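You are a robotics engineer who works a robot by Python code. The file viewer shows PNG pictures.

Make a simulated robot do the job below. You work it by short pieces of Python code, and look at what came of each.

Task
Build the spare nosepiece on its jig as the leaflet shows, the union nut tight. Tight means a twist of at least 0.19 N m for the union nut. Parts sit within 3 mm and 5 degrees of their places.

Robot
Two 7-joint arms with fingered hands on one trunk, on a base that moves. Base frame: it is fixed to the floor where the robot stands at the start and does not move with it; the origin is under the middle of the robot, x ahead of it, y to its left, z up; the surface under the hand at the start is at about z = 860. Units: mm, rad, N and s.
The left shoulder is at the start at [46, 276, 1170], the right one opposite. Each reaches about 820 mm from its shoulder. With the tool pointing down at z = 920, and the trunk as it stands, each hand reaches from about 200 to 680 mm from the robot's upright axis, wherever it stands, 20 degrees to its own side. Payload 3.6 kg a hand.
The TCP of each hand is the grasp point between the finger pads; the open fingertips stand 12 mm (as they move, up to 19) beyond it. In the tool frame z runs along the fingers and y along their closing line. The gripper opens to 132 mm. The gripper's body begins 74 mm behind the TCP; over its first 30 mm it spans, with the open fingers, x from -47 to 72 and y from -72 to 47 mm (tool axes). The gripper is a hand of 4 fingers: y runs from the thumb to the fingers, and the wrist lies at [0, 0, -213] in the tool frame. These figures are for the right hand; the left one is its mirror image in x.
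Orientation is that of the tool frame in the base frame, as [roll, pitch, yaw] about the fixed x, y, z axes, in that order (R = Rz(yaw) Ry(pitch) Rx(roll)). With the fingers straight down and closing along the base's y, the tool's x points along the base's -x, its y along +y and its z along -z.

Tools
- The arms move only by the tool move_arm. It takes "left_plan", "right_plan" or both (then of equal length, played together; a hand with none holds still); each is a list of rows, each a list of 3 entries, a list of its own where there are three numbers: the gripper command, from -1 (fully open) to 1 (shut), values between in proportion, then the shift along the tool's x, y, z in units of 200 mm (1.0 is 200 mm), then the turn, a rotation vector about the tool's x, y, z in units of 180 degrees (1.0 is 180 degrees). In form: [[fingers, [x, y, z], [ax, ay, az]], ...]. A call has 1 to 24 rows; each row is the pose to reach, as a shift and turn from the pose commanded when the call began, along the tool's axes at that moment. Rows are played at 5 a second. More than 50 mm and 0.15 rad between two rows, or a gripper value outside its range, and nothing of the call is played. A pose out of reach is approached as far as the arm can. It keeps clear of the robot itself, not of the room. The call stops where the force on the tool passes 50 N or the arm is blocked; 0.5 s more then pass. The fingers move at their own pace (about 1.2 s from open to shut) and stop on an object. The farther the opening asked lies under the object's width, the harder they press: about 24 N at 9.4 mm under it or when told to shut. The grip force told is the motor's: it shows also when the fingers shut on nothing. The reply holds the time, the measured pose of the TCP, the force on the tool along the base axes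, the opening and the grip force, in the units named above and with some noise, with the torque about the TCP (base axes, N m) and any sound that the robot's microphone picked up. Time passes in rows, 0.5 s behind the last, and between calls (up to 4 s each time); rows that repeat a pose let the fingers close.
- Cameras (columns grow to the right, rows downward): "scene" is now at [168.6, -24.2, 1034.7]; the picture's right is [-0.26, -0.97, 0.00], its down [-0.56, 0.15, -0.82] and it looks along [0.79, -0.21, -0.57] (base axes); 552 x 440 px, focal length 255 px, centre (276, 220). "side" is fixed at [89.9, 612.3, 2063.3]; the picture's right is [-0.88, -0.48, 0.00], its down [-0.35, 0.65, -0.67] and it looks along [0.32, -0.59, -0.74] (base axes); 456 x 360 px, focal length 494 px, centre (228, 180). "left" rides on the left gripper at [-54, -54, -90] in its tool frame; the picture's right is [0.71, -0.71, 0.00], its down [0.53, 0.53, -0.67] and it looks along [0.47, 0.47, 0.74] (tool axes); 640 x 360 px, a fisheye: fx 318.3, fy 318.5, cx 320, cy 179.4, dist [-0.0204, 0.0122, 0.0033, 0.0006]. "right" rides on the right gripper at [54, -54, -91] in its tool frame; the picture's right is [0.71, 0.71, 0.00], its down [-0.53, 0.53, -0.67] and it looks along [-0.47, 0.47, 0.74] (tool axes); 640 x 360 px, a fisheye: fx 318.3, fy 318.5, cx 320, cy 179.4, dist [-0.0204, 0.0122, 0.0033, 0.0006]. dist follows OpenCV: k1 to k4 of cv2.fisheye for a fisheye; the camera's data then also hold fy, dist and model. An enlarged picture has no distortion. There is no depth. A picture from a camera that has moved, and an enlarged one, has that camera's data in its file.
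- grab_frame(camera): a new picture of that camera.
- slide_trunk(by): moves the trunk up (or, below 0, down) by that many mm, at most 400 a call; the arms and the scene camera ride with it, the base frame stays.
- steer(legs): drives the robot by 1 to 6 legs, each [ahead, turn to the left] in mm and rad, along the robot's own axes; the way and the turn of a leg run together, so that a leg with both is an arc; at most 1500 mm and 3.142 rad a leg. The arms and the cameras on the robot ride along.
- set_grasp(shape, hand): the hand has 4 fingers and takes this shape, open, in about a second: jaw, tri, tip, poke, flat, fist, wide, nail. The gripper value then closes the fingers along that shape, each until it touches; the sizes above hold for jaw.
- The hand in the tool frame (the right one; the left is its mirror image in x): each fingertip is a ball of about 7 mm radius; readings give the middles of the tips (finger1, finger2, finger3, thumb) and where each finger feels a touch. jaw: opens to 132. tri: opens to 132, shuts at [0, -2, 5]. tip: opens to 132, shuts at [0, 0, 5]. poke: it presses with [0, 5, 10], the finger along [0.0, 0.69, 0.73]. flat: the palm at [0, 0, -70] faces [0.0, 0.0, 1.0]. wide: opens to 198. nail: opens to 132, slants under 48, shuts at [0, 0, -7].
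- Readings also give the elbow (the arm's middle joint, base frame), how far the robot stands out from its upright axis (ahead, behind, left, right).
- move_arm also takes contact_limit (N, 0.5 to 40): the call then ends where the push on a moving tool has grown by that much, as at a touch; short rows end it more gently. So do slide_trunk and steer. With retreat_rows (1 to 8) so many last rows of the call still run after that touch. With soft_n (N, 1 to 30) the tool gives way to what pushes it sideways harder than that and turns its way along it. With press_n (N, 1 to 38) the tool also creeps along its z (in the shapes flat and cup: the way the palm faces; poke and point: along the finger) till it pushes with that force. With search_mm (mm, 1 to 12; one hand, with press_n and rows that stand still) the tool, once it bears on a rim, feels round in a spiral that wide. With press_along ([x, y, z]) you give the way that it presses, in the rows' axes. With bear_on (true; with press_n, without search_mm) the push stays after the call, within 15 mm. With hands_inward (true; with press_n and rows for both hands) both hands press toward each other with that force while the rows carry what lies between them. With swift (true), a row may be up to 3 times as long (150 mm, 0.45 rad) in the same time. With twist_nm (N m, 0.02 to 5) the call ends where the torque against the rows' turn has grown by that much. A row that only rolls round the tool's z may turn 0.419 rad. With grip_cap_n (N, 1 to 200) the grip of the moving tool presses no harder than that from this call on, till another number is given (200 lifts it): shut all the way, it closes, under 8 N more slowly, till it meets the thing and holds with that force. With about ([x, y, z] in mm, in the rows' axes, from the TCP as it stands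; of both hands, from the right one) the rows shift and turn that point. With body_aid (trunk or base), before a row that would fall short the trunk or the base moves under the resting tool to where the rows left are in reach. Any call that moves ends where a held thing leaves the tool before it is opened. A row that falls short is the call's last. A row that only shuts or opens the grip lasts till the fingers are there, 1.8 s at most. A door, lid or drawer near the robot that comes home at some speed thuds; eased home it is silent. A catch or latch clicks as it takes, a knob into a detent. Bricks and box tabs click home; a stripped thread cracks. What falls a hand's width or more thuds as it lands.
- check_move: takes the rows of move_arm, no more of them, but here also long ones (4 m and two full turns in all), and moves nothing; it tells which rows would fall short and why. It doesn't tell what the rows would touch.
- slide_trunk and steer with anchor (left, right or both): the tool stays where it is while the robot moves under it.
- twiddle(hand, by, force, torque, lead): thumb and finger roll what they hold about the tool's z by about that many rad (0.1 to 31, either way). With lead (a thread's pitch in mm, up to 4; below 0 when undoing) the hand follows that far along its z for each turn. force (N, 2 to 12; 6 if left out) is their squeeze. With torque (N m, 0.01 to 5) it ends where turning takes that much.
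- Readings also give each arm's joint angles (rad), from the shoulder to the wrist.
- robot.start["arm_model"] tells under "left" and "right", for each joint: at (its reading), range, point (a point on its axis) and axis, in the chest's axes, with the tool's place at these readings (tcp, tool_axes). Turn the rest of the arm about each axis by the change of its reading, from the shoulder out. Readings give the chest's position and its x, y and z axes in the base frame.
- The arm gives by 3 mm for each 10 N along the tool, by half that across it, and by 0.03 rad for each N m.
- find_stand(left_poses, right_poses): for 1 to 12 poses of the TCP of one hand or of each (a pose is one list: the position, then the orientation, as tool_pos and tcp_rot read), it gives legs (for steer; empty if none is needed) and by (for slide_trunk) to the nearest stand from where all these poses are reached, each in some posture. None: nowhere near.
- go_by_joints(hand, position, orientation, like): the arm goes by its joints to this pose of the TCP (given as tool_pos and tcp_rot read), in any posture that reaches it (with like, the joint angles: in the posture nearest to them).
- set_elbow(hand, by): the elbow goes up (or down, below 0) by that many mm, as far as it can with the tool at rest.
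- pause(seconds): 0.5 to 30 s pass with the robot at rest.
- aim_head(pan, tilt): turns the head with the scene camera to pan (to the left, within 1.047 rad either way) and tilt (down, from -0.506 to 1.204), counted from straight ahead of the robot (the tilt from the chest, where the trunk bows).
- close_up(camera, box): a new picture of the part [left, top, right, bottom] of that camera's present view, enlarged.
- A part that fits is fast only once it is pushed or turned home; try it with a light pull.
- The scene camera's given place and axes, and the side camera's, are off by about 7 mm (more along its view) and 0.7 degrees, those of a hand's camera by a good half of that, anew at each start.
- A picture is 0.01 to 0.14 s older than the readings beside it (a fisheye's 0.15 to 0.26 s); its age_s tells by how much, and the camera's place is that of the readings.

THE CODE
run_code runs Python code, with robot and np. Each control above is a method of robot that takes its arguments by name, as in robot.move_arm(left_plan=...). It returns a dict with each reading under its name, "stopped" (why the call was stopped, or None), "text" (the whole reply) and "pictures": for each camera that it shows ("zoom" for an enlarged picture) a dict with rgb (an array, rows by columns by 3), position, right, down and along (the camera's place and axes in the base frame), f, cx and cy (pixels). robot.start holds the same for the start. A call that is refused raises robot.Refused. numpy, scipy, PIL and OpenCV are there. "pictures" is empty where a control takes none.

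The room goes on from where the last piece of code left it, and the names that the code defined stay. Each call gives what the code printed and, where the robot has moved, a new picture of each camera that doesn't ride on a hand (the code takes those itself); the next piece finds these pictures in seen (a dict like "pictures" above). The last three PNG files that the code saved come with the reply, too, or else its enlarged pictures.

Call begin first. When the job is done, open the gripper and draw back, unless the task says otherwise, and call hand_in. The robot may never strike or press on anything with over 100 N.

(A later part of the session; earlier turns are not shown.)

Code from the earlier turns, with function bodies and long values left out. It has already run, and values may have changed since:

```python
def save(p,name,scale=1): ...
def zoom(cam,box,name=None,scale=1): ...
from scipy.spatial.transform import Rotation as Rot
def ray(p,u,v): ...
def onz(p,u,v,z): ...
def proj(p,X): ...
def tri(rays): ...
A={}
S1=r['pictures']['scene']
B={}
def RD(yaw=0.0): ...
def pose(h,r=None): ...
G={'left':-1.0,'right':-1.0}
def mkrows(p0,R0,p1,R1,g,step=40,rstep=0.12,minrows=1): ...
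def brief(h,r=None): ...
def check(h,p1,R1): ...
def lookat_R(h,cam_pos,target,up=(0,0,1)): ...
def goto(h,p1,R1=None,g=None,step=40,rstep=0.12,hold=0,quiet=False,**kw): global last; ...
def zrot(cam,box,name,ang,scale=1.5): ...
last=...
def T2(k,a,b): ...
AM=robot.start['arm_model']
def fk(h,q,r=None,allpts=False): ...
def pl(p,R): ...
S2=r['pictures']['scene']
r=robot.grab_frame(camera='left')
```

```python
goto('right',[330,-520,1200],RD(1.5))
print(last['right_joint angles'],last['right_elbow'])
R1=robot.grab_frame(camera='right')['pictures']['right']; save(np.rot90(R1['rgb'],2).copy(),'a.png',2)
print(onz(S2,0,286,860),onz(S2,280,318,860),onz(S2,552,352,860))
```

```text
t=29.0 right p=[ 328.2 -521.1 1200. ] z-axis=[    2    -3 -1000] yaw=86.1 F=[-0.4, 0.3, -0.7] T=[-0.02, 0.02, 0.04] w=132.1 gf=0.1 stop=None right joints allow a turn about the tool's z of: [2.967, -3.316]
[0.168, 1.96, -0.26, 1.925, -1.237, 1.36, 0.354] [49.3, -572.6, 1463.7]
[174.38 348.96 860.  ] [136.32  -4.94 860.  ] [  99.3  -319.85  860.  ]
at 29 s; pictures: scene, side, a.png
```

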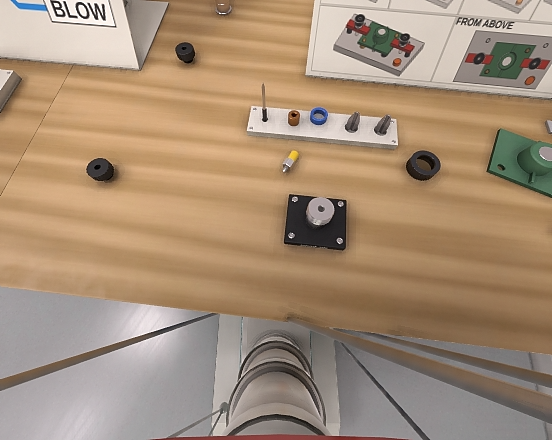

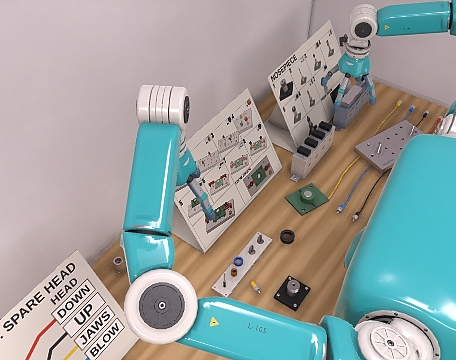

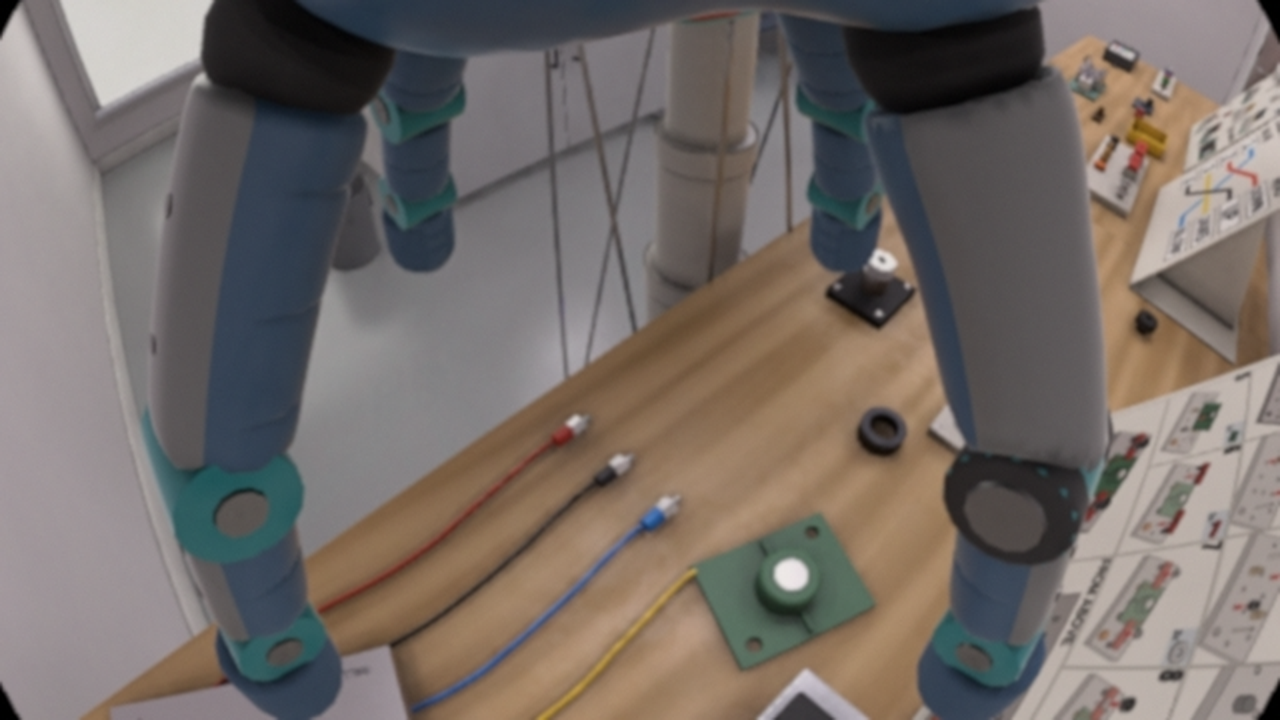

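```python
def plane(p,a,b):
    o,d1=ray(p,*a);_,d2=ray(p,*b);n=np.cross(d1,d2);n/=np.linalg.norm(n);return n,n@o
def r1(u,v): return (639.5-u/2,359.5-v/2)
def lineat(pa,pb,z):
    return np.linalg.solve(np.array([pa[0],pb[0],[0,0,1]]),[pa[1],pb[1],z])
for z in [600,860,1100]:
    print(z,lineat(plane(S2,(552,410),(300,324)),plane(R1,r1(733,30),r1(712,275)),z), lineat(plane(S2,(0,382),(215,317)),plane(R1,r1(786,60),r1(791,228)),z))
r=robot.slide_trunk(by=-200); last=r; print(r['text'])
```

```text
600 [  97.74 -137.9   600.  ] [193.4  -54.33 600.  ]
860 [  95.73 -134.58  860.  ] [ 201.31 -147.03  860.  ]
1100 [  93.87 -131.51 1100.  ] [ 208.62 -232.6  1100.  ]
time: 32.0
left_tool_pos: [453.4, 153.6, 1170.6]
left_tcp_rot: [3.141, 0.0, 3.14]
left_contact_force: [-0.2, -0.2, 0.3]
left_torque: [0.03, 0.0, 0.0]
left_grip_width: 131.7
left_grasp_force: 0.1
left_shape: jaw
left_fingertips: [[-72.8, -0.2, 4.6], [-0.2, 72.0, 4.6], [73.4, 0.3, 5.0], [-0.4, -73.3, 5.3]]
left_joint angles: [1.714, 0.801, -0.927, 1.525, -1.328, 1.998, -0.389]
left_elbow: [327.3, 381.5, 1256.4]
right_tool_pos: [329.7, -520.8, 1000.7]
right_tcp_rot: [-3.137, -0.005, -1.641]
right_contact_force: [-0.4, -0.2, 1.2]
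right_torque: [0.0, -0.01, -0.01]
right_grip_width: 132.1
right_grasp_force: 0.1
right_shape: jaw
right_fingertips: [[71.3, 0.5, 5.0], [0.4, 72.5, 4.8], [-72.4, 0.2, 5.5], [0.2, -72.6, 5.5]]
right_joint angles: [0.234, 2.035, -0.361, 1.948, -1.185, 1.281, 0.33]
right_elbow: [51.1, -565.2, 1288.4]
trunk travel left (down, up): [-425.0, 251.0]
robot x, y, heading: [2.3, -1.4, -0.002]
stands out: [534.0, 253.0, 455.0, 635.0]
chest position: [7.9, -1.2, 1149.9]
chest axes: [[0.9996, 0.0001, -0.0284], [-0.0001, 1.0, 0.0001], [0.0284, -0.0001, 0.9996]]
head pan, tilt: [-0.002, 1.199]
at 32 s; pictures: scene, side
```

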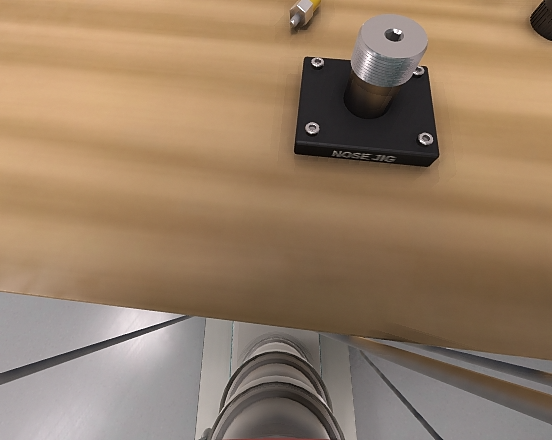

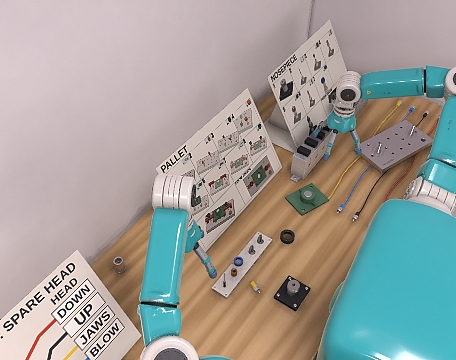

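```python
goto('right',[330,-520,1170],step=25)
goto('right',[380,-380,1170])
def tiltR(yaw,az,tilt):
    # tool leaning so the fingers point toward azimuth az by tilt
    return Rot.from_rotvec(np.array([np.sin(az),-np.cos(az),0])*tilt).as_matrix()@RD(yaw)
for tl in [0.25,0.35,0.45,0.55]:
    print(tl,tiltR(-0.25,-0.25,tl)[:,2],check('left',[718,106,892],tiltR(-0.25,-0.25,tl)))
zoom('side',[285,110,365,190],'a.png',1.5)
```

```text
t=33.9 right p=[ 329.6 -518.  1170.6] z-axis=[    2    -5 -1000] yaw=86.0 F=[0.6, 0.0, -0.2] T=[0.02, -0.02, 0.02] w=132.1 gf=0.0 stop=None right joints allow a turn about the tool's z of: [2.967, -3.316]
t=35.3 right p=[ 379.7 -380.5 1169.6] z-axis=[    3    -2 -1000] yaw=85.8 F=[-0.3, 0.2, -0.3] T=[0.02, 0.02, -0.01] w=132.1 gf=0.1 stop=None right joints allow a turn about the tool's z of: [2.618, -3.665]
0.25 [ 0.24 -0.06 -0.97] left hand would fall short: row 4 (row 4: the arm is stretched; short by 64.0 mm and 0.07 rad; no clear posture reaches the last pose from here; it does with the base 100.0 mm ahead and 0.0 to the left; it does with the tool turned by [-0.122, -0.506, 0.0] rad about the base axes; with body_aid the robot looks for a place from which the rows are in reach)
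left fingertips at the last pose, as now bent (base frame): [[787.0, 89.0, 907.0], [737.0, 177.0, 889.0], [650.0, 124.0, 871.0], [701.0, 36.0, 889.0]]
0.35 [ 0.33 -0.08 -0.94] left hand would fall short: row 4 (row 4: the arm is stretched; short by 34.0 mm and 0.035 rad; the last pose is in reach with the trunk moved by -150.0 mm; with body_aid the robot looks for a place from which the rows are in reach)
left fingertips at the last pose, as now bent (base frame): [[786.0, 90.0, 914.0], [737.0, 177.0, 889.0], [653.0, 123.0, 864.0], [701.0, 36.0, 889.0]]
0.45 [ 0.42 -0.11 -0.9 ] left hand would fall short: row 4 (row 4: the arm is stretched; short by 3.0 mm and 0.0 rad; the last pose is in reach with the trunk moved by -50.0 mm; with body_aid the robot looks for a place from which the rows are in reach)
left fingertips at the last pose, as now bent (base frame): [[783.0, 90.0, 921.0], [738.0, 177.0, 889.0], [656.0, 122.0, 857.0], [702.0, 36.0, 889.0]]
0.55 [ 0.51 -0.13 -0.85] every row is in reach
left fingertips at the last pose, as now bent (base frame): [[780.0, 91.0, 927.0], [738.0, 177.0, 889.0], [660.0, 122.0, 851.0], [702.0, 36.0, 889.0]]
at 35 s; pictures: scene, side, a.png
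```

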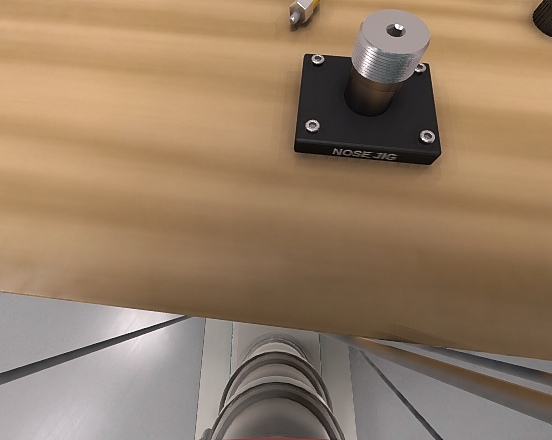

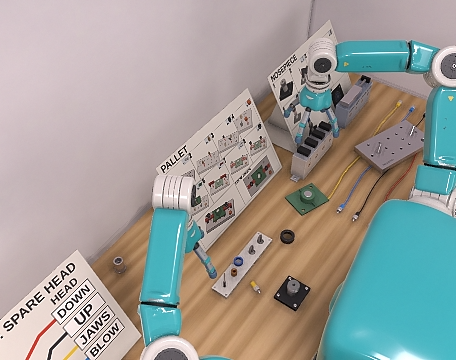

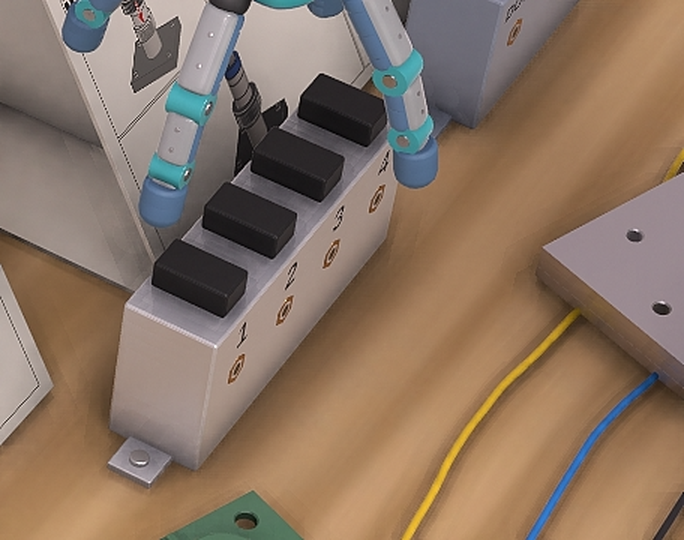

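```python
last=robot.steer(legs=[[-110,0]]); print(last['text'])
r=robot.aim_head(pan=0.6,tilt=1.1); a=robot.grab_frame(camera='scene')['pictures']['scene']
r=robot.aim_head(pan=-0.6,tilt=1.1); b=robot.grab_frame(camera='scene')['pictures']['scene']
save(np.hstack([a['rgb'],b['rgb']]),'a.png',1.3)
last=robot.aim_head(pan=0,tilt=1.2)
```

```text
time: 37.1
left_tool_pos: [343.0, 153.2, 1169.0]
left_tcp_rot: [3.141, -0.002, 3.138]
left_contact_force: [0.5, -0.1, -1.3]
left_torque: [0.03, -0.01, 0.01]
left_grip_width: 131.7
left_grasp_force: 0.0
left_shape: jaw
left_fingertips: [[-72.8, -0.2, 4.6], [-0.2, 72.0, 4.6], [73.4, 0.3, 5.0], [-0.4, -73.3, 5.3]]
left_joint angles: [1.717, 0.801, -0.925, 1.522, -1.326, 2.002, -0.389]
left_elbow: [216.8, 383.8, 1255.9]
right_tool_pos: [268.0, -380.9, 1169.4]
right_tcp_rot: [-3.138, -0.002, -1.644]
right_contact_force: [-0.3, -0.3, -0.3]
right_torque: [0.02, 0.02, -0.04]
right_grip_width: 132.1
right_grasp_force: 0.0
right_shape: jaw
right_fingertips: [[71.3, 0.5, 5.0], [0.4, 72.5, 4.8], [-72.4, 0.2, 5.5], [0.2, -72.6, 5.5]]
right_joint angles: [-0.297, 2.445, 0.529, 1.714, -0.745, 1.499, 0.48]
right_elbow: [-5.7, -475.1, 1384.2]
trunk travel left (down, up): [-425.0, 250.0]
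robot x, y, heading: [-110.8, -0.5, -0.003]
stands out: [535.0, 255.0, 455.0, 553.0]
chest position: [-104.5, 0.1, 1147.5]
chest axes: [[0.9996, -0.001, -0.0296], [0.001, 1.0, 0.0], [0.0296, -0.0001, 0.9996]]
head pan, tilt: [-0.002, 1.199]
at 42 s; pictures: scene, side, a.png
```

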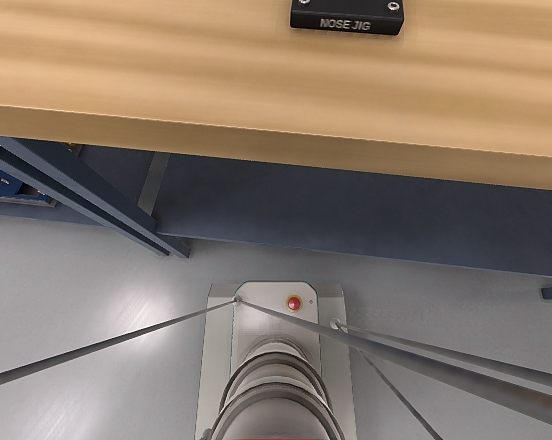

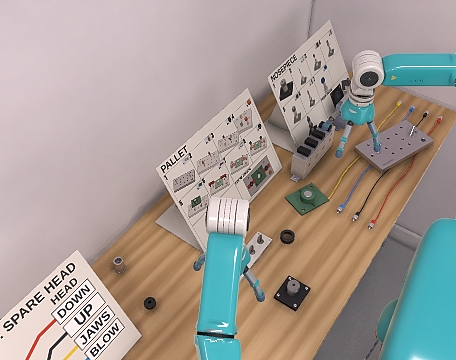

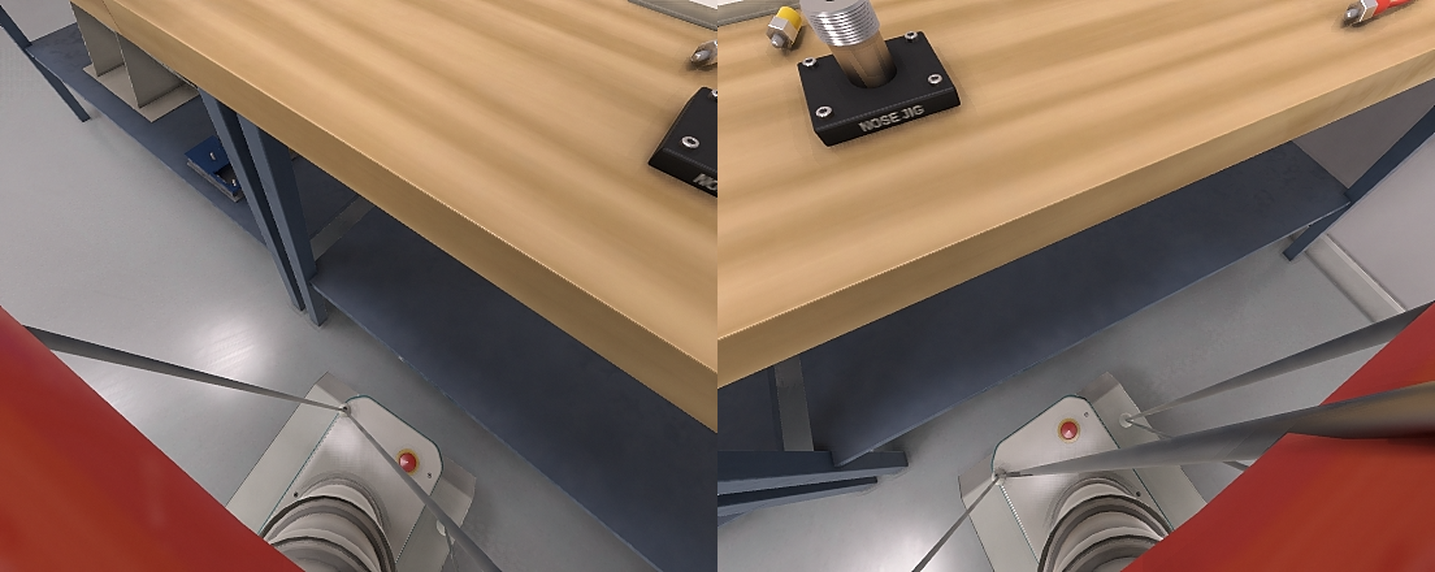

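```python
s=seen['scene']; print(s['position'])
for z in [0,100,200,300]:
    print(z,'base corners',onz(s,211,283,z),onz(s,342,285,z),'shelf',onz(s,190,236,z),onz(s,540,274,z))
print('leg foot',onz(s,187,256,0),onz(s,166,255,0))
```

```text
[ 24.7  -0.2 988.7]
0 base corners [153.6  246.52   0.  ] [ 145.33 -250.4     0.  ] shelf [340.8 348.9   0. ] [  185.34 -1016.07     0.  ]
100 base corners [140.56 221.56 100.  ] [ 133.13 -225.1   100.  ] shelf [308.83 313.59 100.  ] [ 169.09 -913.32  100.  ]
200 base corners [127.52 196.61 200.  ] [ 120.93 -199.79  200.  ] shelf [276.86 278.28 200.  ] [ 152.85 -810.57  200.  ]
300 base corners [114.48 171.66 300.  ] [ 108.73 -174.48  300.  ] shelf [244.89 242.97 300.  ] [ 136.6  -707.82  300.  ]
leg foot [258.1  350.74   0.  ] [262.26 434.26   0.  ]
at 42 s; pictures: none, as the robot has not moved
```

```python
def grip(h,g,n=1,quiet=False,**kw):
    global last
    G[h]=g
    last=robot.move_arm(**{h+'_plan':[[float(g),[0,0,0],[0,0,0]]]*n},**kw)
    if not quiet: brief(h); print('   tips',last[h+'_fingertips'])
    return last
ims=[]
for g in [0,0.4,0.7,1.0]:
    grip('left',g,2)
    if g in (0.4,1.0): ims.append(robot.grab_frame(camera='left')['pictures']['left']['rgb'])
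for sh in ['tip','nail','tri']:
    last=robot.set_grasp(shape=sh,hand='left'); print(sh,last['left_fingertips'])
    for g in [0.5,0.8,1.0]:
        grip('left',g,2)
        if g==0.8 and sh!='tri': ims.append(robot.grab_frame(camera='left')['pictures']['left']['rgb'])
last=robot.set_grasp(shape='jaw',hand='left');G['left']=-1
save(np.vstack([np.hstack(ims[:2]),np.hstack(ims[2:4])]),'a.png')
```

```text
t=44.5 left p=[ 342.5  152.1 1170.6] z-axis=[    0     1 -1000] yaw=-0.2 F=[0.6, -0.1, 0.0] T=[-0.01, -0.02, -0.01] w=64.3 gf=0.1 stop=None left_mean force: [0.03, -0.01, 0.02] right_mean force: [-0.05, -0.17, 0.08] left joints allow a turn about the tool's z of: [2.618, -3.491]
   tips [[-38.0, -0.1, 6.3], [-0.1, 38.9, 5.6], [38.7, -0.3, 5.9], [0.1, -39.0, 4.1]]
t=45.7 left p=[ 342.5  152.2 1170.6] z-axis=[    0     1 -1000] yaw=-0.2 F=[0.4, 0.5, 0.6] T=[0.02, 0.0, 0.0] w=41.0 gf=0.0 stop=None left_mean force: [0.0, -0.11, 0.07] right_mean force: [-0.03, 0.04, -0.17] left joints allow a turn about the tool's z of: [2.618, -3.491]
   tips [[-25.5, -0.1, 4.5], [-0.4, 25.8, 4.6], [25.7, 0.5, 4.4], [0.0, -27.2, 4.7]]
t=47.4 left p=[ 342.5  152.2 1170.6] z-axis=[    0     1 -1000] yaw=-0.2 F=[-0.4, -0.3, 0.4] T=[0.03, 0.01, 0.0] w=19.5 gf=0.0 stop=None left_mean force: [0.08, 0.0, -0.16] right_mean force: [-0.15, 0.04, -0.16] left joints allow a turn about the tool's z of: [2.618, -3.491]
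   tips [[-15.2, 0.3, 6.1], [-0.5, 16.2, 4.8], [15.7, 0.6, 5.1], [0.0, -16.6, 4.9]]
t=48.9 left p=[ 342.5  152.2 1170.7] z-axis=[    0     1 -1000] yaw=-0.2 F=[0.1, -1.5, 0.4] T=[-0.02, 0.0, 0.03] w=0.2 gf=23.9 stop=None left_mean force: [-0.23, -0.17, 0.29] right_mean force: [0.05, 0.02, 0.19] left joints allow a turn about the tool's z of: [2.618, -3.491]
   tips [[-6.0, 0.5, 5.4], [-0.1, 5.0, 5.3], [6.3, -0.4, 5.9], [0.0, -4.2, 5.1]]
tip [[-88.4, -0.3, -3.4], [0.2, 67.9, 6.7], [88.0, 0.5, -3.2], [-0.4, -69.1, 7.2]]
t=52.2 left p=[ 342.5  152.2 1170.6] z-axis=[    0     1 -1000] yaw=-0.2 F=[0.5, -0.4, -0.4] T=[0.03, 0.0, -0.01] w=32.3 gf=0.0 stop=None left_mean force: [0.1, 0.17, 0.17] right_mean force: [-0.08, 0.03, -0.05] left joints allow a turn about the tool's z of: [2.618, -3.491]
   tips [[-95.3, 0.4, -8.9], [0.1, 21.9, 5.0], [94.1, -0.7, -7.8], [0.2, -24.3, 5.8]]
t=53.6 left p=[ 342.5  152.2 1170.6] z-axis=[    0     1 -1000] yaw=-0.2 F=[0.0, 0.7, 0.0] T=[-0.01, 0.02, 0.0] w=13.2 gf=0.0 stop=None left_mean force: [-0.1, 0.03, 0.0] right_mean force: [0.03, 0.08, -0.05] left joints allow a turn about the tool's z of: [2.618, -3.491]
   tips [[-95.0, -0.9, -7.7], [-0.1, 9.9, 3.2], [94.7, 0.6, -6.8], [-0.3, -10.9, 3.6]]
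t=54.9 left p=[ 342.5  152.2 1170.6] z-axis=[    0     1 -1000] yaw=-0.2 F=[-0.5, 0.3, -0.1] T=[-0.02, 0.01, 0.01] w=0.1 gf=23.9 stop=None left_mean force: [0.14, 0.03, -0.1] right_mean force: [0.19, -0.15, 0.02] left joints allow a turn about the tool's z of: [2.618, -3.491]
   tips [[-88.7, -0.3, -2.4], [-0.1, 4.4, 3.4], [86.6, 0.3, -2.1], [-0.4, -2.5, 4.6]]
nail [[-92.1, -0.5, -5.3], [-0.2, 66.1, 7.2], [92.2, -0.5, -6.8], [0.6, -66.6, 8.8]]
t=58.1 left p=[ 342.5  152.2 1170.6] z-axis=[    0     1 -1000] yaw=-0.2 F=[0.2, 0.8, 0.2] T=[-0.02, -0.01, 0.03] w=34.5 gf=0.0 stop=None left_mean force: [0.12, -0.16, -0.01] right_mean force: [-0.02, -0.03, -0.01] left joints allow a turn about the tool's z of: [2.618, -3.491]
   tips [[-95.5, 0.1, -9.0], [0.9, 21.6, -7.3], [95.9, 0.1, -8.9], [0.1, -24.1, -6.0]]
t=59.5 left p=[ 342.5  152.2 1170.6] z-axis=[    0     1 -1000] yaw=-0.2 F=[0.1, 0.3, -0.5] T=[0.03, 0.03, -0.01] w=13.8 gf=0.1 stop=None left_mean force: [0.03, -0.13, -0.1] right_mean force: [0.04, 0.07, -0.1] left joints allow a turn about the tool's z of: [2.618, -3.491]
   tips [[-95.5, 0.1, -9.0], [-0.3, 13.5, -7.2], [94.3, -0.2, -7.2], [0.3, -13.4, -6.9]]
t=60.8 left p=[ 342.5  152.2 1170.6] z-axis=[    0     1 -1000] yaw=-0.2 F=[0.1, 0.2, 0.1] T=[0.01, -0.03, 0.02] w=0.0 gf=24.0 stop=None left_mean force: [-0.04, -0.03, 0.0] right_mean force: [-0.1, -0.02, -0.27] left joints allow a turn about the tool's z of: [2.618, -3.491]
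   tips [[-89.8, 0.6, -5.5], [-0.4, 4.2, -8.2], [88.6, 0.1, -3.7], [0.0, -3.0, -7.8]]
tri [[-73.9, 1.0, 4.7], [-0.2, 68.6, 7.2], [72.6, -0.5, 6.8], [-0.1, -67.5, 7.2]]
t=64.3 left p=[ 342.5  152.2 1170.6] z-axis=[    0     1 -1000] yaw=-0.2 F=[-0.6, 0.0, -1.0] T=[0.02, -0.02, 0.01] w=31.9 gf=0.0 stop=None left_mean force: [0.02, 0.07, -0.03] right_mean force: [-0.24, -0.11, 0.07] left joints allow a turn about the tool's z of: [2.618, -3.491]
   tips [[-21.0, 0.0, 6.0], [-0.1, 21.4, 4.5], [21.9, -0.2, 5.6], [0.3, -23.7, 4.9]]
t=66.0 left p=[ 342.5  152.2 1170.6] z-axis=[    0     1 -1000] yaw=-0.2 F=[0.7, 0.0, 0.7] T=[-0.03, 0.01, -0.01] w=12.7 gf=0.0 stop=None left_mean force: [0.02, 0.02, 0.08] right_mean force: [-0.12, -0.02, 0.02] left joints allow a turn about the tool's z of: [2.618, -3.491]
   tips [[-11.7, -0.2, 4.8], [-0.4, 11.9, 4.7], [11.9, -0.2, 4.8], [0.3, -13.1, 5.4]]
t=67.3 left p=[ 342.5  152.2 1170.6] z-axis=[    0     1 -1000] yaw=-0.2 F=[-0.8, -0.1, -0.4] T=[0.03, 0.0, 0.01] w=0.1 gf=24.1 stop=None left_mean force: [-0.1, -0.03, 0.07] right_mean force: [0.26, -0.15, 0.15] left joints allow a turn about the tool's z of: [2.618, -3.491]
   tips [[-6.1, -0.2, 6.0], [0.0, 4.8, 5.1], [6.3, 0.8, 6.2], [0.3, -4.9, 4.5]]
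at 68 s; pictures: scene, side, a.png
```

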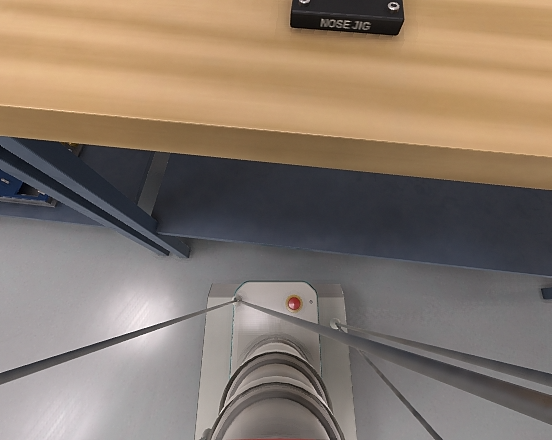

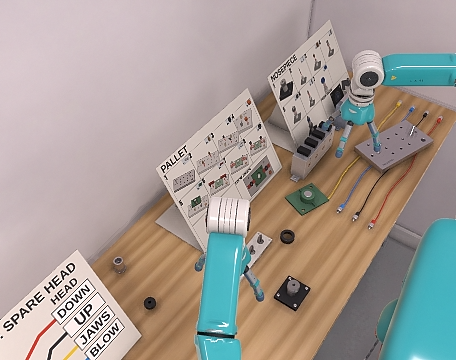

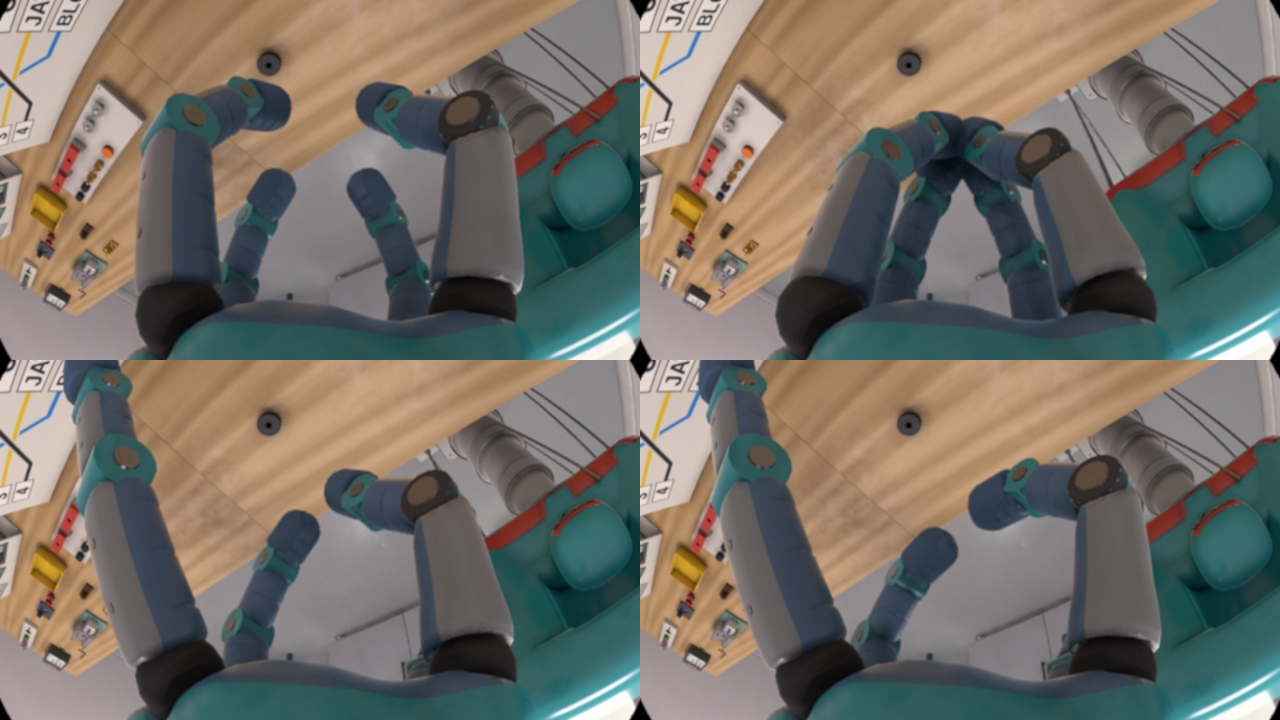

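```python
sd=seen['side']
print('sign top right',tri([ray(S1,139.5,9),ray(sd,78,250)]),'pallet top left',tri([ray(S1,320,11),ray(sd,156,171)]))
goto('left',[360,170,1190],RD(-0.8),g=0.1)
last=robot.steer(legs=[[40,0],[0,-0.85]]); brief('left');brief('right'); print(last['robot x, y, heading'],last['chest position'],last['left_elbow'],last['left_joint angles'])
last=robot.aim_head(pan=0.9,tilt=0.35)
for z in [1170,1000,885]:
    print(check('left',[718,106,z],RD(-1.65)))
```

```text
sign top right (array([ 688.91,  219.  , 1130.81]), [1.5966568150705316, 1.596656815070545]) pallet top left (array([ 673.95,  -70.5 , 1129.95]), [0.42880971330425816, 0.4288097133041899])
t=70.3 left p=[ 359.4  170.9 1188.7] z-axis=[   -3     2 -1000] yaw=-45.6 F=[0.4, 0.5, -0.8] T=[-0.02, -0.04, -0.01] w=53.2 gf=0.1 stop=None left joints allow a turn about the tool's z of: [1.571, -4.887]
t=73.7 left p=[ 392.9 -215.6 1190.3] z-axis=[    3     2 -1000] yaw=-94.5 F=[0.1, -0.1, -0.3] T=[-0.02, -0.04, 0.02] w=58.6 gf=0.2 stop=None
t=73.7 right p=[ -81.9 -512.2 1168. ] z-axis=[   -2    -9 -1000] yaw=37.4 F=[0.0, 0.2, -0.9] T=[-0.03, -0.05, 0.0] w=132.1 gf=0.1 stop=None
[-43.8, 20.8, -0.846] [-40.6, 19.5, 1148.6] [445.6, 57.8, 1319.3] [1.969, 0.904, -1.311, 1.422, -1.126, 1.822, -1.368]
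every row is in reach
left fingertips at the last pose, as now bent (base frame): [[716.0, 69.0, 1165.0], [754.0, 102.0, 1165.0], [722.0, 141.0, 1165.0], [683.0, 108.0, 1165.0]]
every row is in reach
left fingertips at the last pose, as now bent (base frame): [[716.0, 69.0, 995.0], [754.0, 102.0, 995.0], [722.0, 141.0, 995.0], [683.0, 108.0, 995.0]]
every row is in reach
left fingertips at the last pose, as now bent (base frame): [[716.0, 69.0, 880.0], [754.0, 102.0, 880.0], [722.0, 141.0, 880.0], [683.0, 108.0, 880.0]]
at 75 s; pictures: scene, side
```

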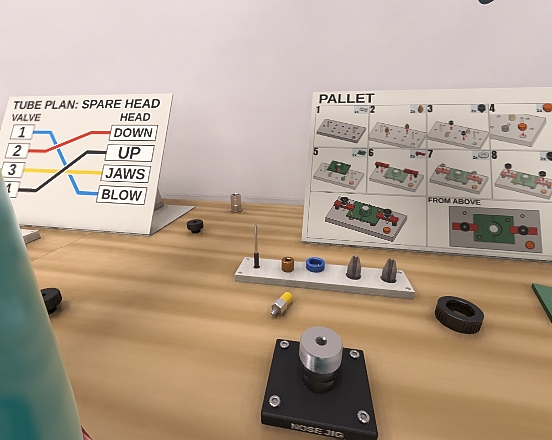

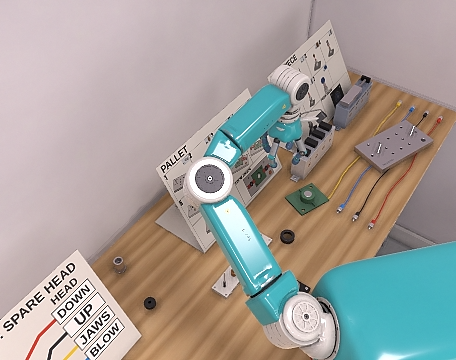

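```python
goto('left',[540,70,1190],RD(-1.65))
goto('left',[690,95,1120],RD(-1.65),step=30)
print(last['left_elbow'],last['left_joint angles'])
L1=robot.grab_frame(camera='left')['pictures']['left']; save(L1,'a.png',1.5); print(proj(L1,[718,106,903]))
```

```text
t=78.2 left p=[ 540.4   69.7 1189.7] z-axis=[    3     2 -1000] yaw=-94.5 F=[-1.0, -0.1, 0.4] T=[0.01, -0.01, 0.0] w=58.6 gf=0.1 stop=None left joints allow a turn about the tool's z of: [1.047, -4.887]
t=79.8 left p=[ 689.    93.8 1120.1] z-axis=[   -4     1 -1000] yaw=-94.6 F=[-0.5, -0.6, 0.3] T=[-0.02, -0.03, 0.02] w=58.6 gf=0.0 stop=None left joints allow a turn about the tool's z of: [0.524, -5.411]
[471.8, 274.4, 1262.0] [1.628, 1.611, -1.386, 1.189, -1.337, 1.803, -2.428]
[309.45  53.44]
at 80 s; pictures: scene, side, a.png
```

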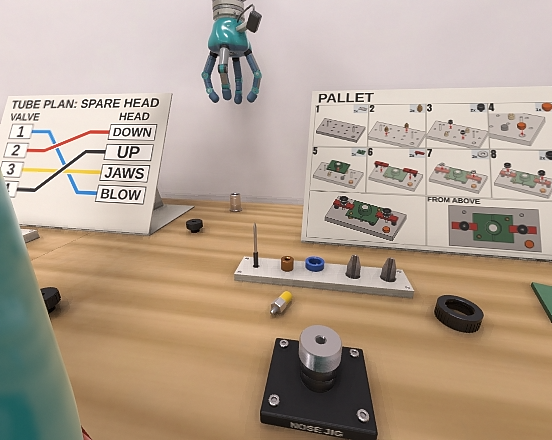

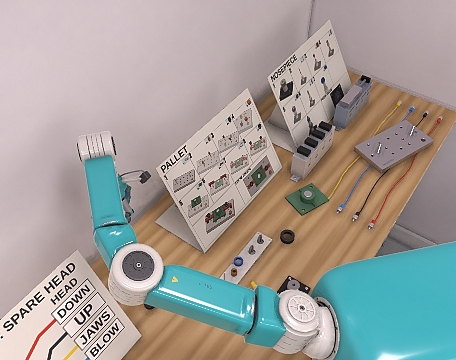

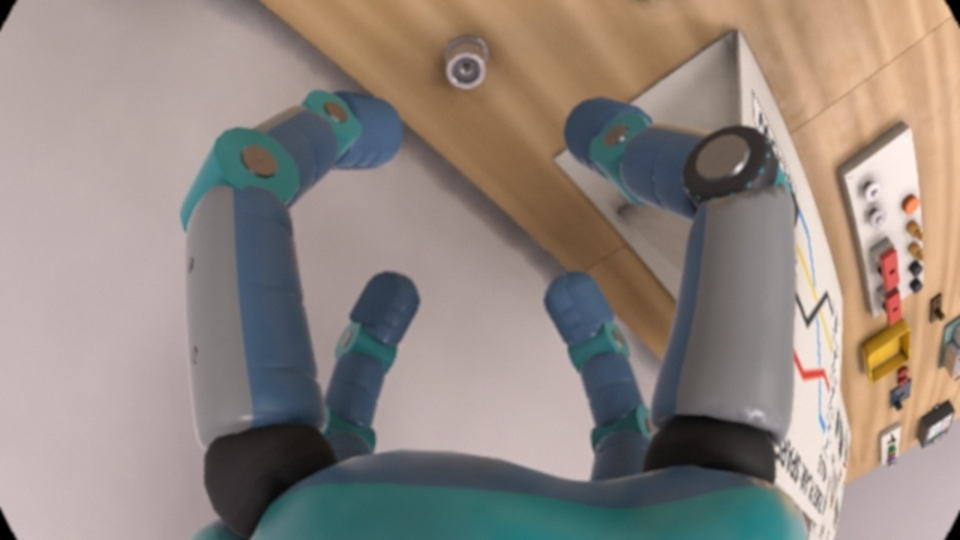

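```python
OBS=[]
def zat(cam,X,half=40,name=None,scale=1,rot180=False):
    f=robot.grab_frame(camera=cam)['pictures'][cam]
    u,v=proj(f,X); H,W=f['rgb'].shape[:2]
    hv=half if cam in('left','right') else half*H/W
    u=np.clip(u,half,W-half); v=np.clip(v,hv,H-hv)
    p=zoom(cam,[float(u-half),float(v-hv),float(u+half),float(v+hv)])
    p['tool']={h:pose(h) for h in('left','right')}; p['cam']=cam
    if name: save(p,name,scale)
    return p
Z1=zat('left',[718,106,900],35,'a.png')
goto('left',[700,100,1060],RD(-1.2),step=25)
last=robot.set_elbow(hand='left',by=60); print(last['left_elbow'],last['left_joint angles'],last['stopped'])
goto('left',[712,104,990],RD(-1.2),step=20)
print(last['left_elbow'],last['left_joint angles'])
Z2=zat('left',[718,106,900],40,'b.png')
print(proj(Z1,[718,106,903]),proj(Z2,[718,106,903]))
```

```text
t=81.0 left p=[ 700.1   99.7 1058.2] z-axis=[    4    -1 -1000] yaw=-68.7 F=[0.6, -0.8, 0.2] T=[-0.01, 0.03, -0.01] w=58.6 gf=0.1 stop=None left joints allow a turn about the tool's z of: [0.873, -4.887]
[460.7, 255.9, 1305.6] [2.162, 1.545, -2.407, 1.225, -1.002, 1.396, -2.094] None
t=83.8 left p=[712.7 105.9 990.5] z-axis=[   -6    -1 -1000] yaw=-68.9 F=[-0.4, -0.2, -1.2] T=[0.06, 0.03, 0.0] w=58.6 gf=0.0 stop=None left joints allow a turn about the tool's z of: [0.873, -5.061]
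[472.9, 260.8, 1271.6] [1.857, 1.555, -2.194, 1.213, -1.04, 1.295, -2.114]
[323.95 348.83] [323.77 353.73]
at 84 s; pictures: scene, side, a.png, b.png
```

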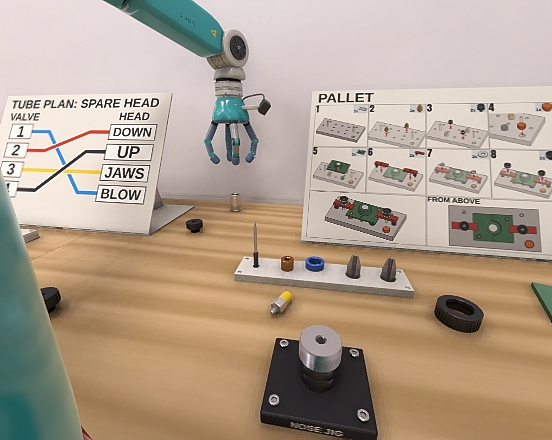

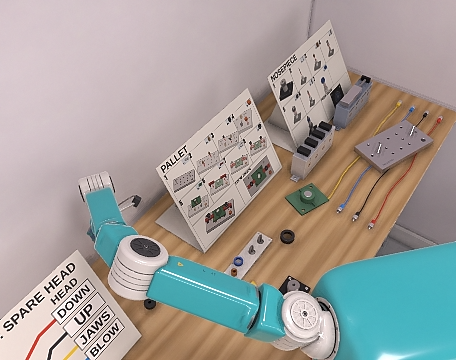

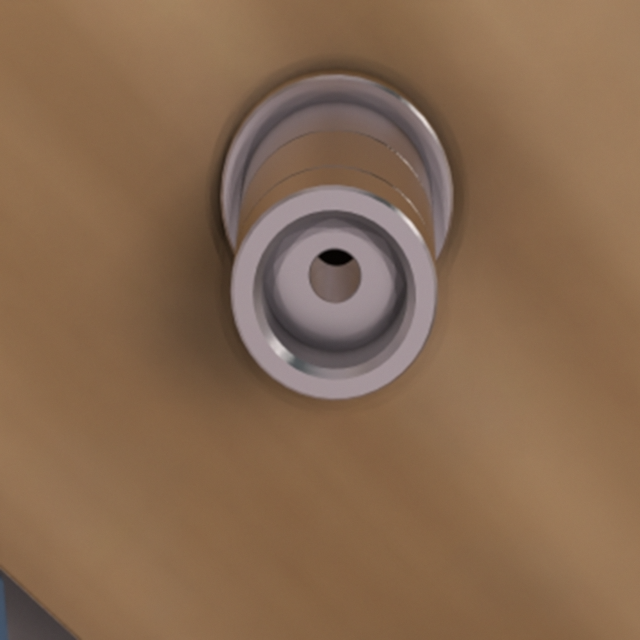

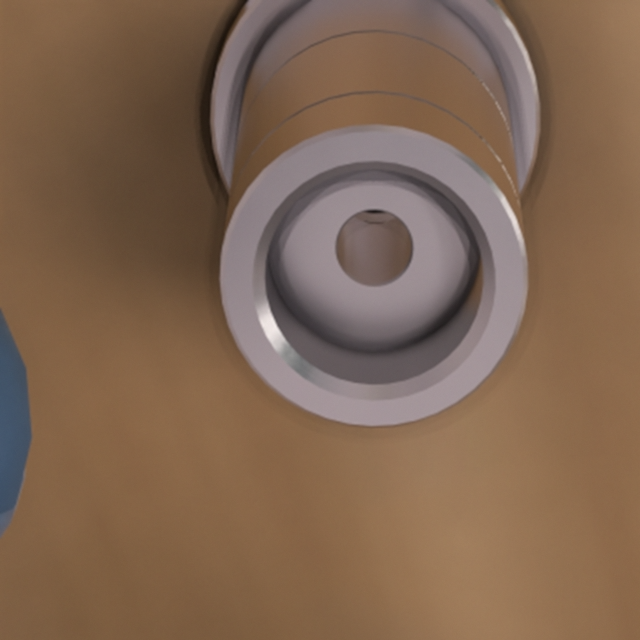

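```python
print(tri([ray(Z1,334,292),ray(Z2,374,276)]))
print(onz(Z1,334,292,905),onz(Z2,374,276,905))
X=onz(Z2,374,276,905)
goto('left',[X[0],X[1],940],RD(-1.2),step=15,contact_limit=5)
print(last['left_elbow'],last['left_joint angles'])
Z3=zat('left',[X[0],X[1],920],110,'a.png')
C3=zat('scene',[X[0],X[1],910],35,'b.png',1.5)
print(onz(Z3,320,320,905))
```

```text
(array([712.3 , 102.96, 900.22]), [0.4030092301615102, 0.40300923016134366])
[711.42 102.25 905.  ] [711.13 101.   905.  ]
t=86.3 left p=[710.  100.7 940.9] z-axis=[    2     3 -1000] yaw=-68.7 F=[0.3, 0.3, 0.9] T=[-0.01, -0.02, -0.02] w=58.6 gf=0.0 stop=None left joints allow a turn about the tool's z of: [0.873, -5.061]
[482.0, 254.1, 1253.9] [1.74, 1.522, -2.189, 1.241, -1.026, 1.161, -2.094]
[713.6  106.21 905.  ]
at 86 s; pictures: scene, side, a.png, b.png
```

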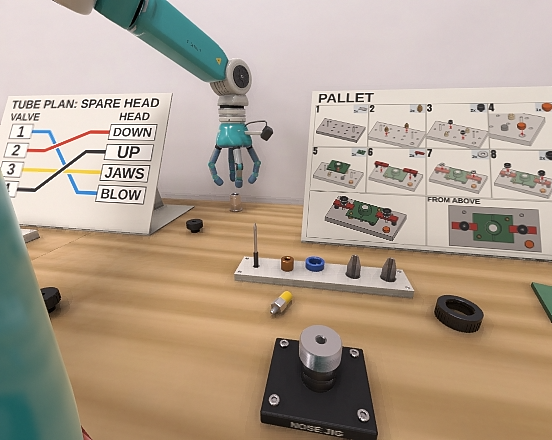

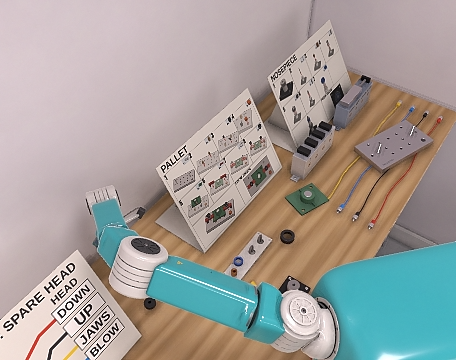

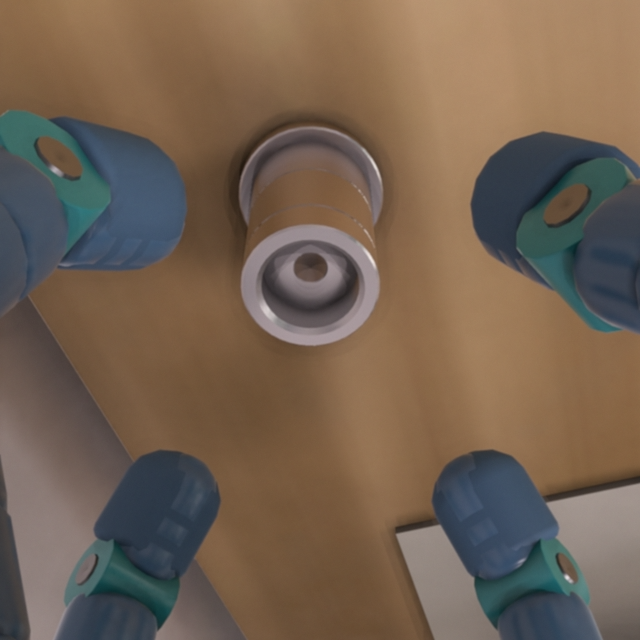

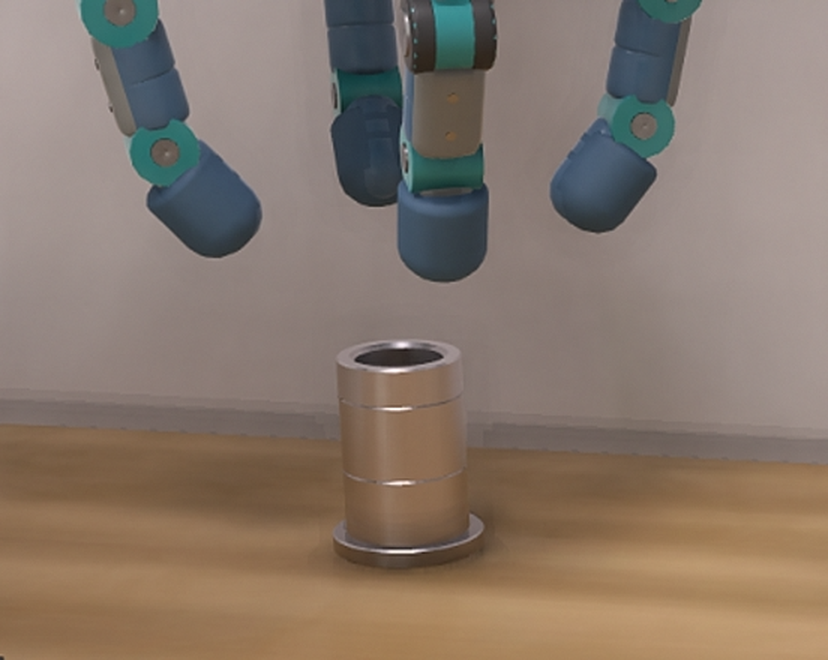

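```python
goto('left',[711,103.5,909],RD(-1.2),step=10,contact_limit=4)
print(last['left_elbow'],last['left_fingertips'])
Z4=zat('left',[711,103,905],110,'a.png')
C4=zat('scene',[711,103,895],35,'b.png',1.5)
p,R=pose('left'); print(proj(Z4,p+np.array(last['left_fingertips'])@R.T),proj(Z4,p+R@[0,0,5]))
```

```text
t=87.9 left p=[711.2 102.3 908.1] z-axis=[    1     1 -1000] yaw=-68.9 F=[0.5, 0.1, -0.1] T=[0.01, 0.03, 0.02] w=58.6 gf=0.0 stop=None left joints allow a turn about the tool's z of: [0.873, -5.236]
[487.5, 243.7, 1241.6] [[-36.1, -0.1, 4.5], [0.0, 35.9, 4.3], [35.6, 0.0, 4.3], [-0.5, -35.7, 4.9]]
[[110.19 156.51]
 [160.85 439.33]
 [468.46 438.51]
 [516.07 155.04]] [315.43 315.83]
at 88 s; pictures: scene, side, a.png, b.png
```

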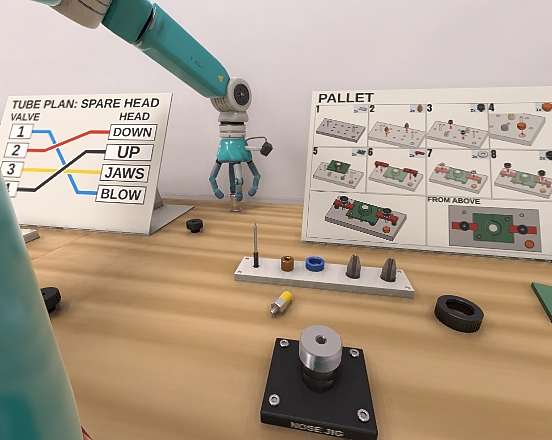

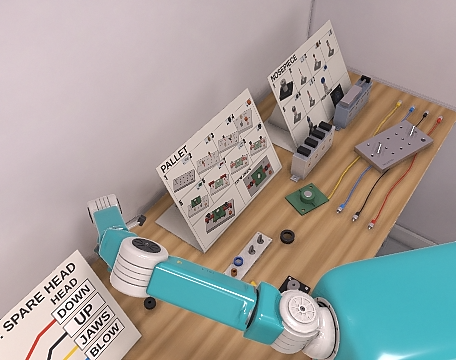

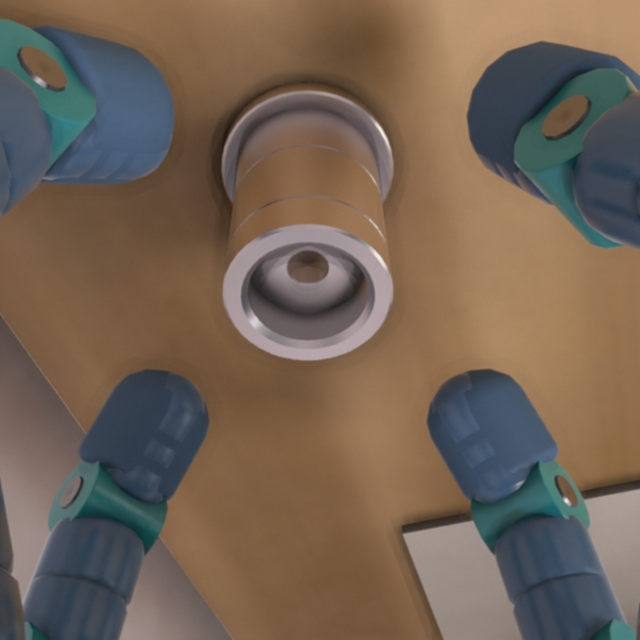

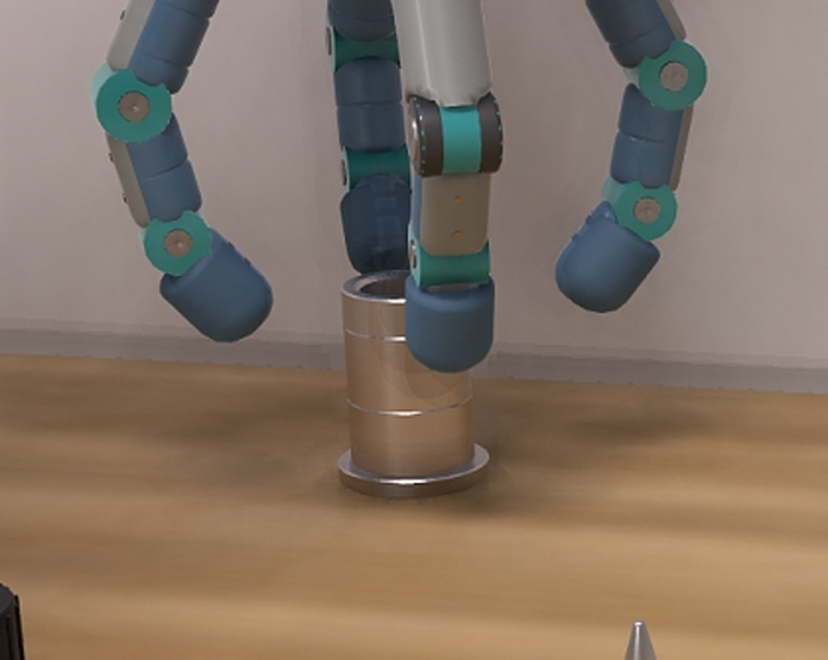

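```python
p,R=pose('left')
d=onz(Z4,308,292,903.5)-onz(Z4,321,292,903.5); print(d)
tg=p+d+np.array([0,0.7,0]); tg[2]=895
goto('left',tg,RD(-1.2),step=5,contact_limit=4)
grip('left',0.45,2)
grip('left',1.0,3,grip_cap_n=8)
Z5=zat('left',[711,103,895],110,'a.png')
C5=zat('scene',[711,103,895],35,'b.png',1.5)
```

```text
[ 1.67 -0.74  0.  ]
t=88.9 left p=[713.1 100.6 894.6] z-axis=[    2     1 -1000] yaw=-68.8 F=[-0.3, 0.5, 0.4] T=[0.01, 0.01, 0.02] w=58.6 gf=0.1 stop=None left joints allow a turn about the tool's z of: [0.873, -5.236]
t=90.3 left p=[713.  100.7 894.6] z-axis=[    2     1 -1000] yaw=-68.8 F=[0.5, -0.1, -0.4] T=[0.01, 0.02, -0.01] w=34.6 gf=0.1 stop=None left_mean force: [-0.15, -0.12, 0.14] right_mean force: [0.09, -0.05, -0.26] left joints allow a turn about the tool's z of: [0.873, -5.236]
   tips [[-25.2, -0.4, 4.6], [-0.5, 23.6, 4.7], [25.5, -0.2, 6.4], [-0.1, -23.8, 4.8]]
t=91.8 left p=[713.  100.9 894.4] z-axis=[    2     1 -1000] yaw=-68.8 F=[-1.1, 0.1, -0.2] T=[-0.02, -0.01, 0.01] w=18.2 gf=6.7 stop=None left_mean force: [-0.08, 0.0, 0.04] left_touch: [[-10.4, 0.9, 4.7], [0.8, 15.9, 4.8], [15.6, 1.0, 4.8], [1.1, -9.0, 5.6]] right_mean force: [-0.06, 0.11, -0.27] left joints allow a turn about the tool's z of: [0.873, -5.236]
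   tips [[-14.3, 0.4, 5.2], [-0.6, 19.8, 6.3], [19.4, 0.1, 5.4], [0.2, -12.9, 5.1]]
at 92 s; pictures: scene, side, a.png, b.png
```

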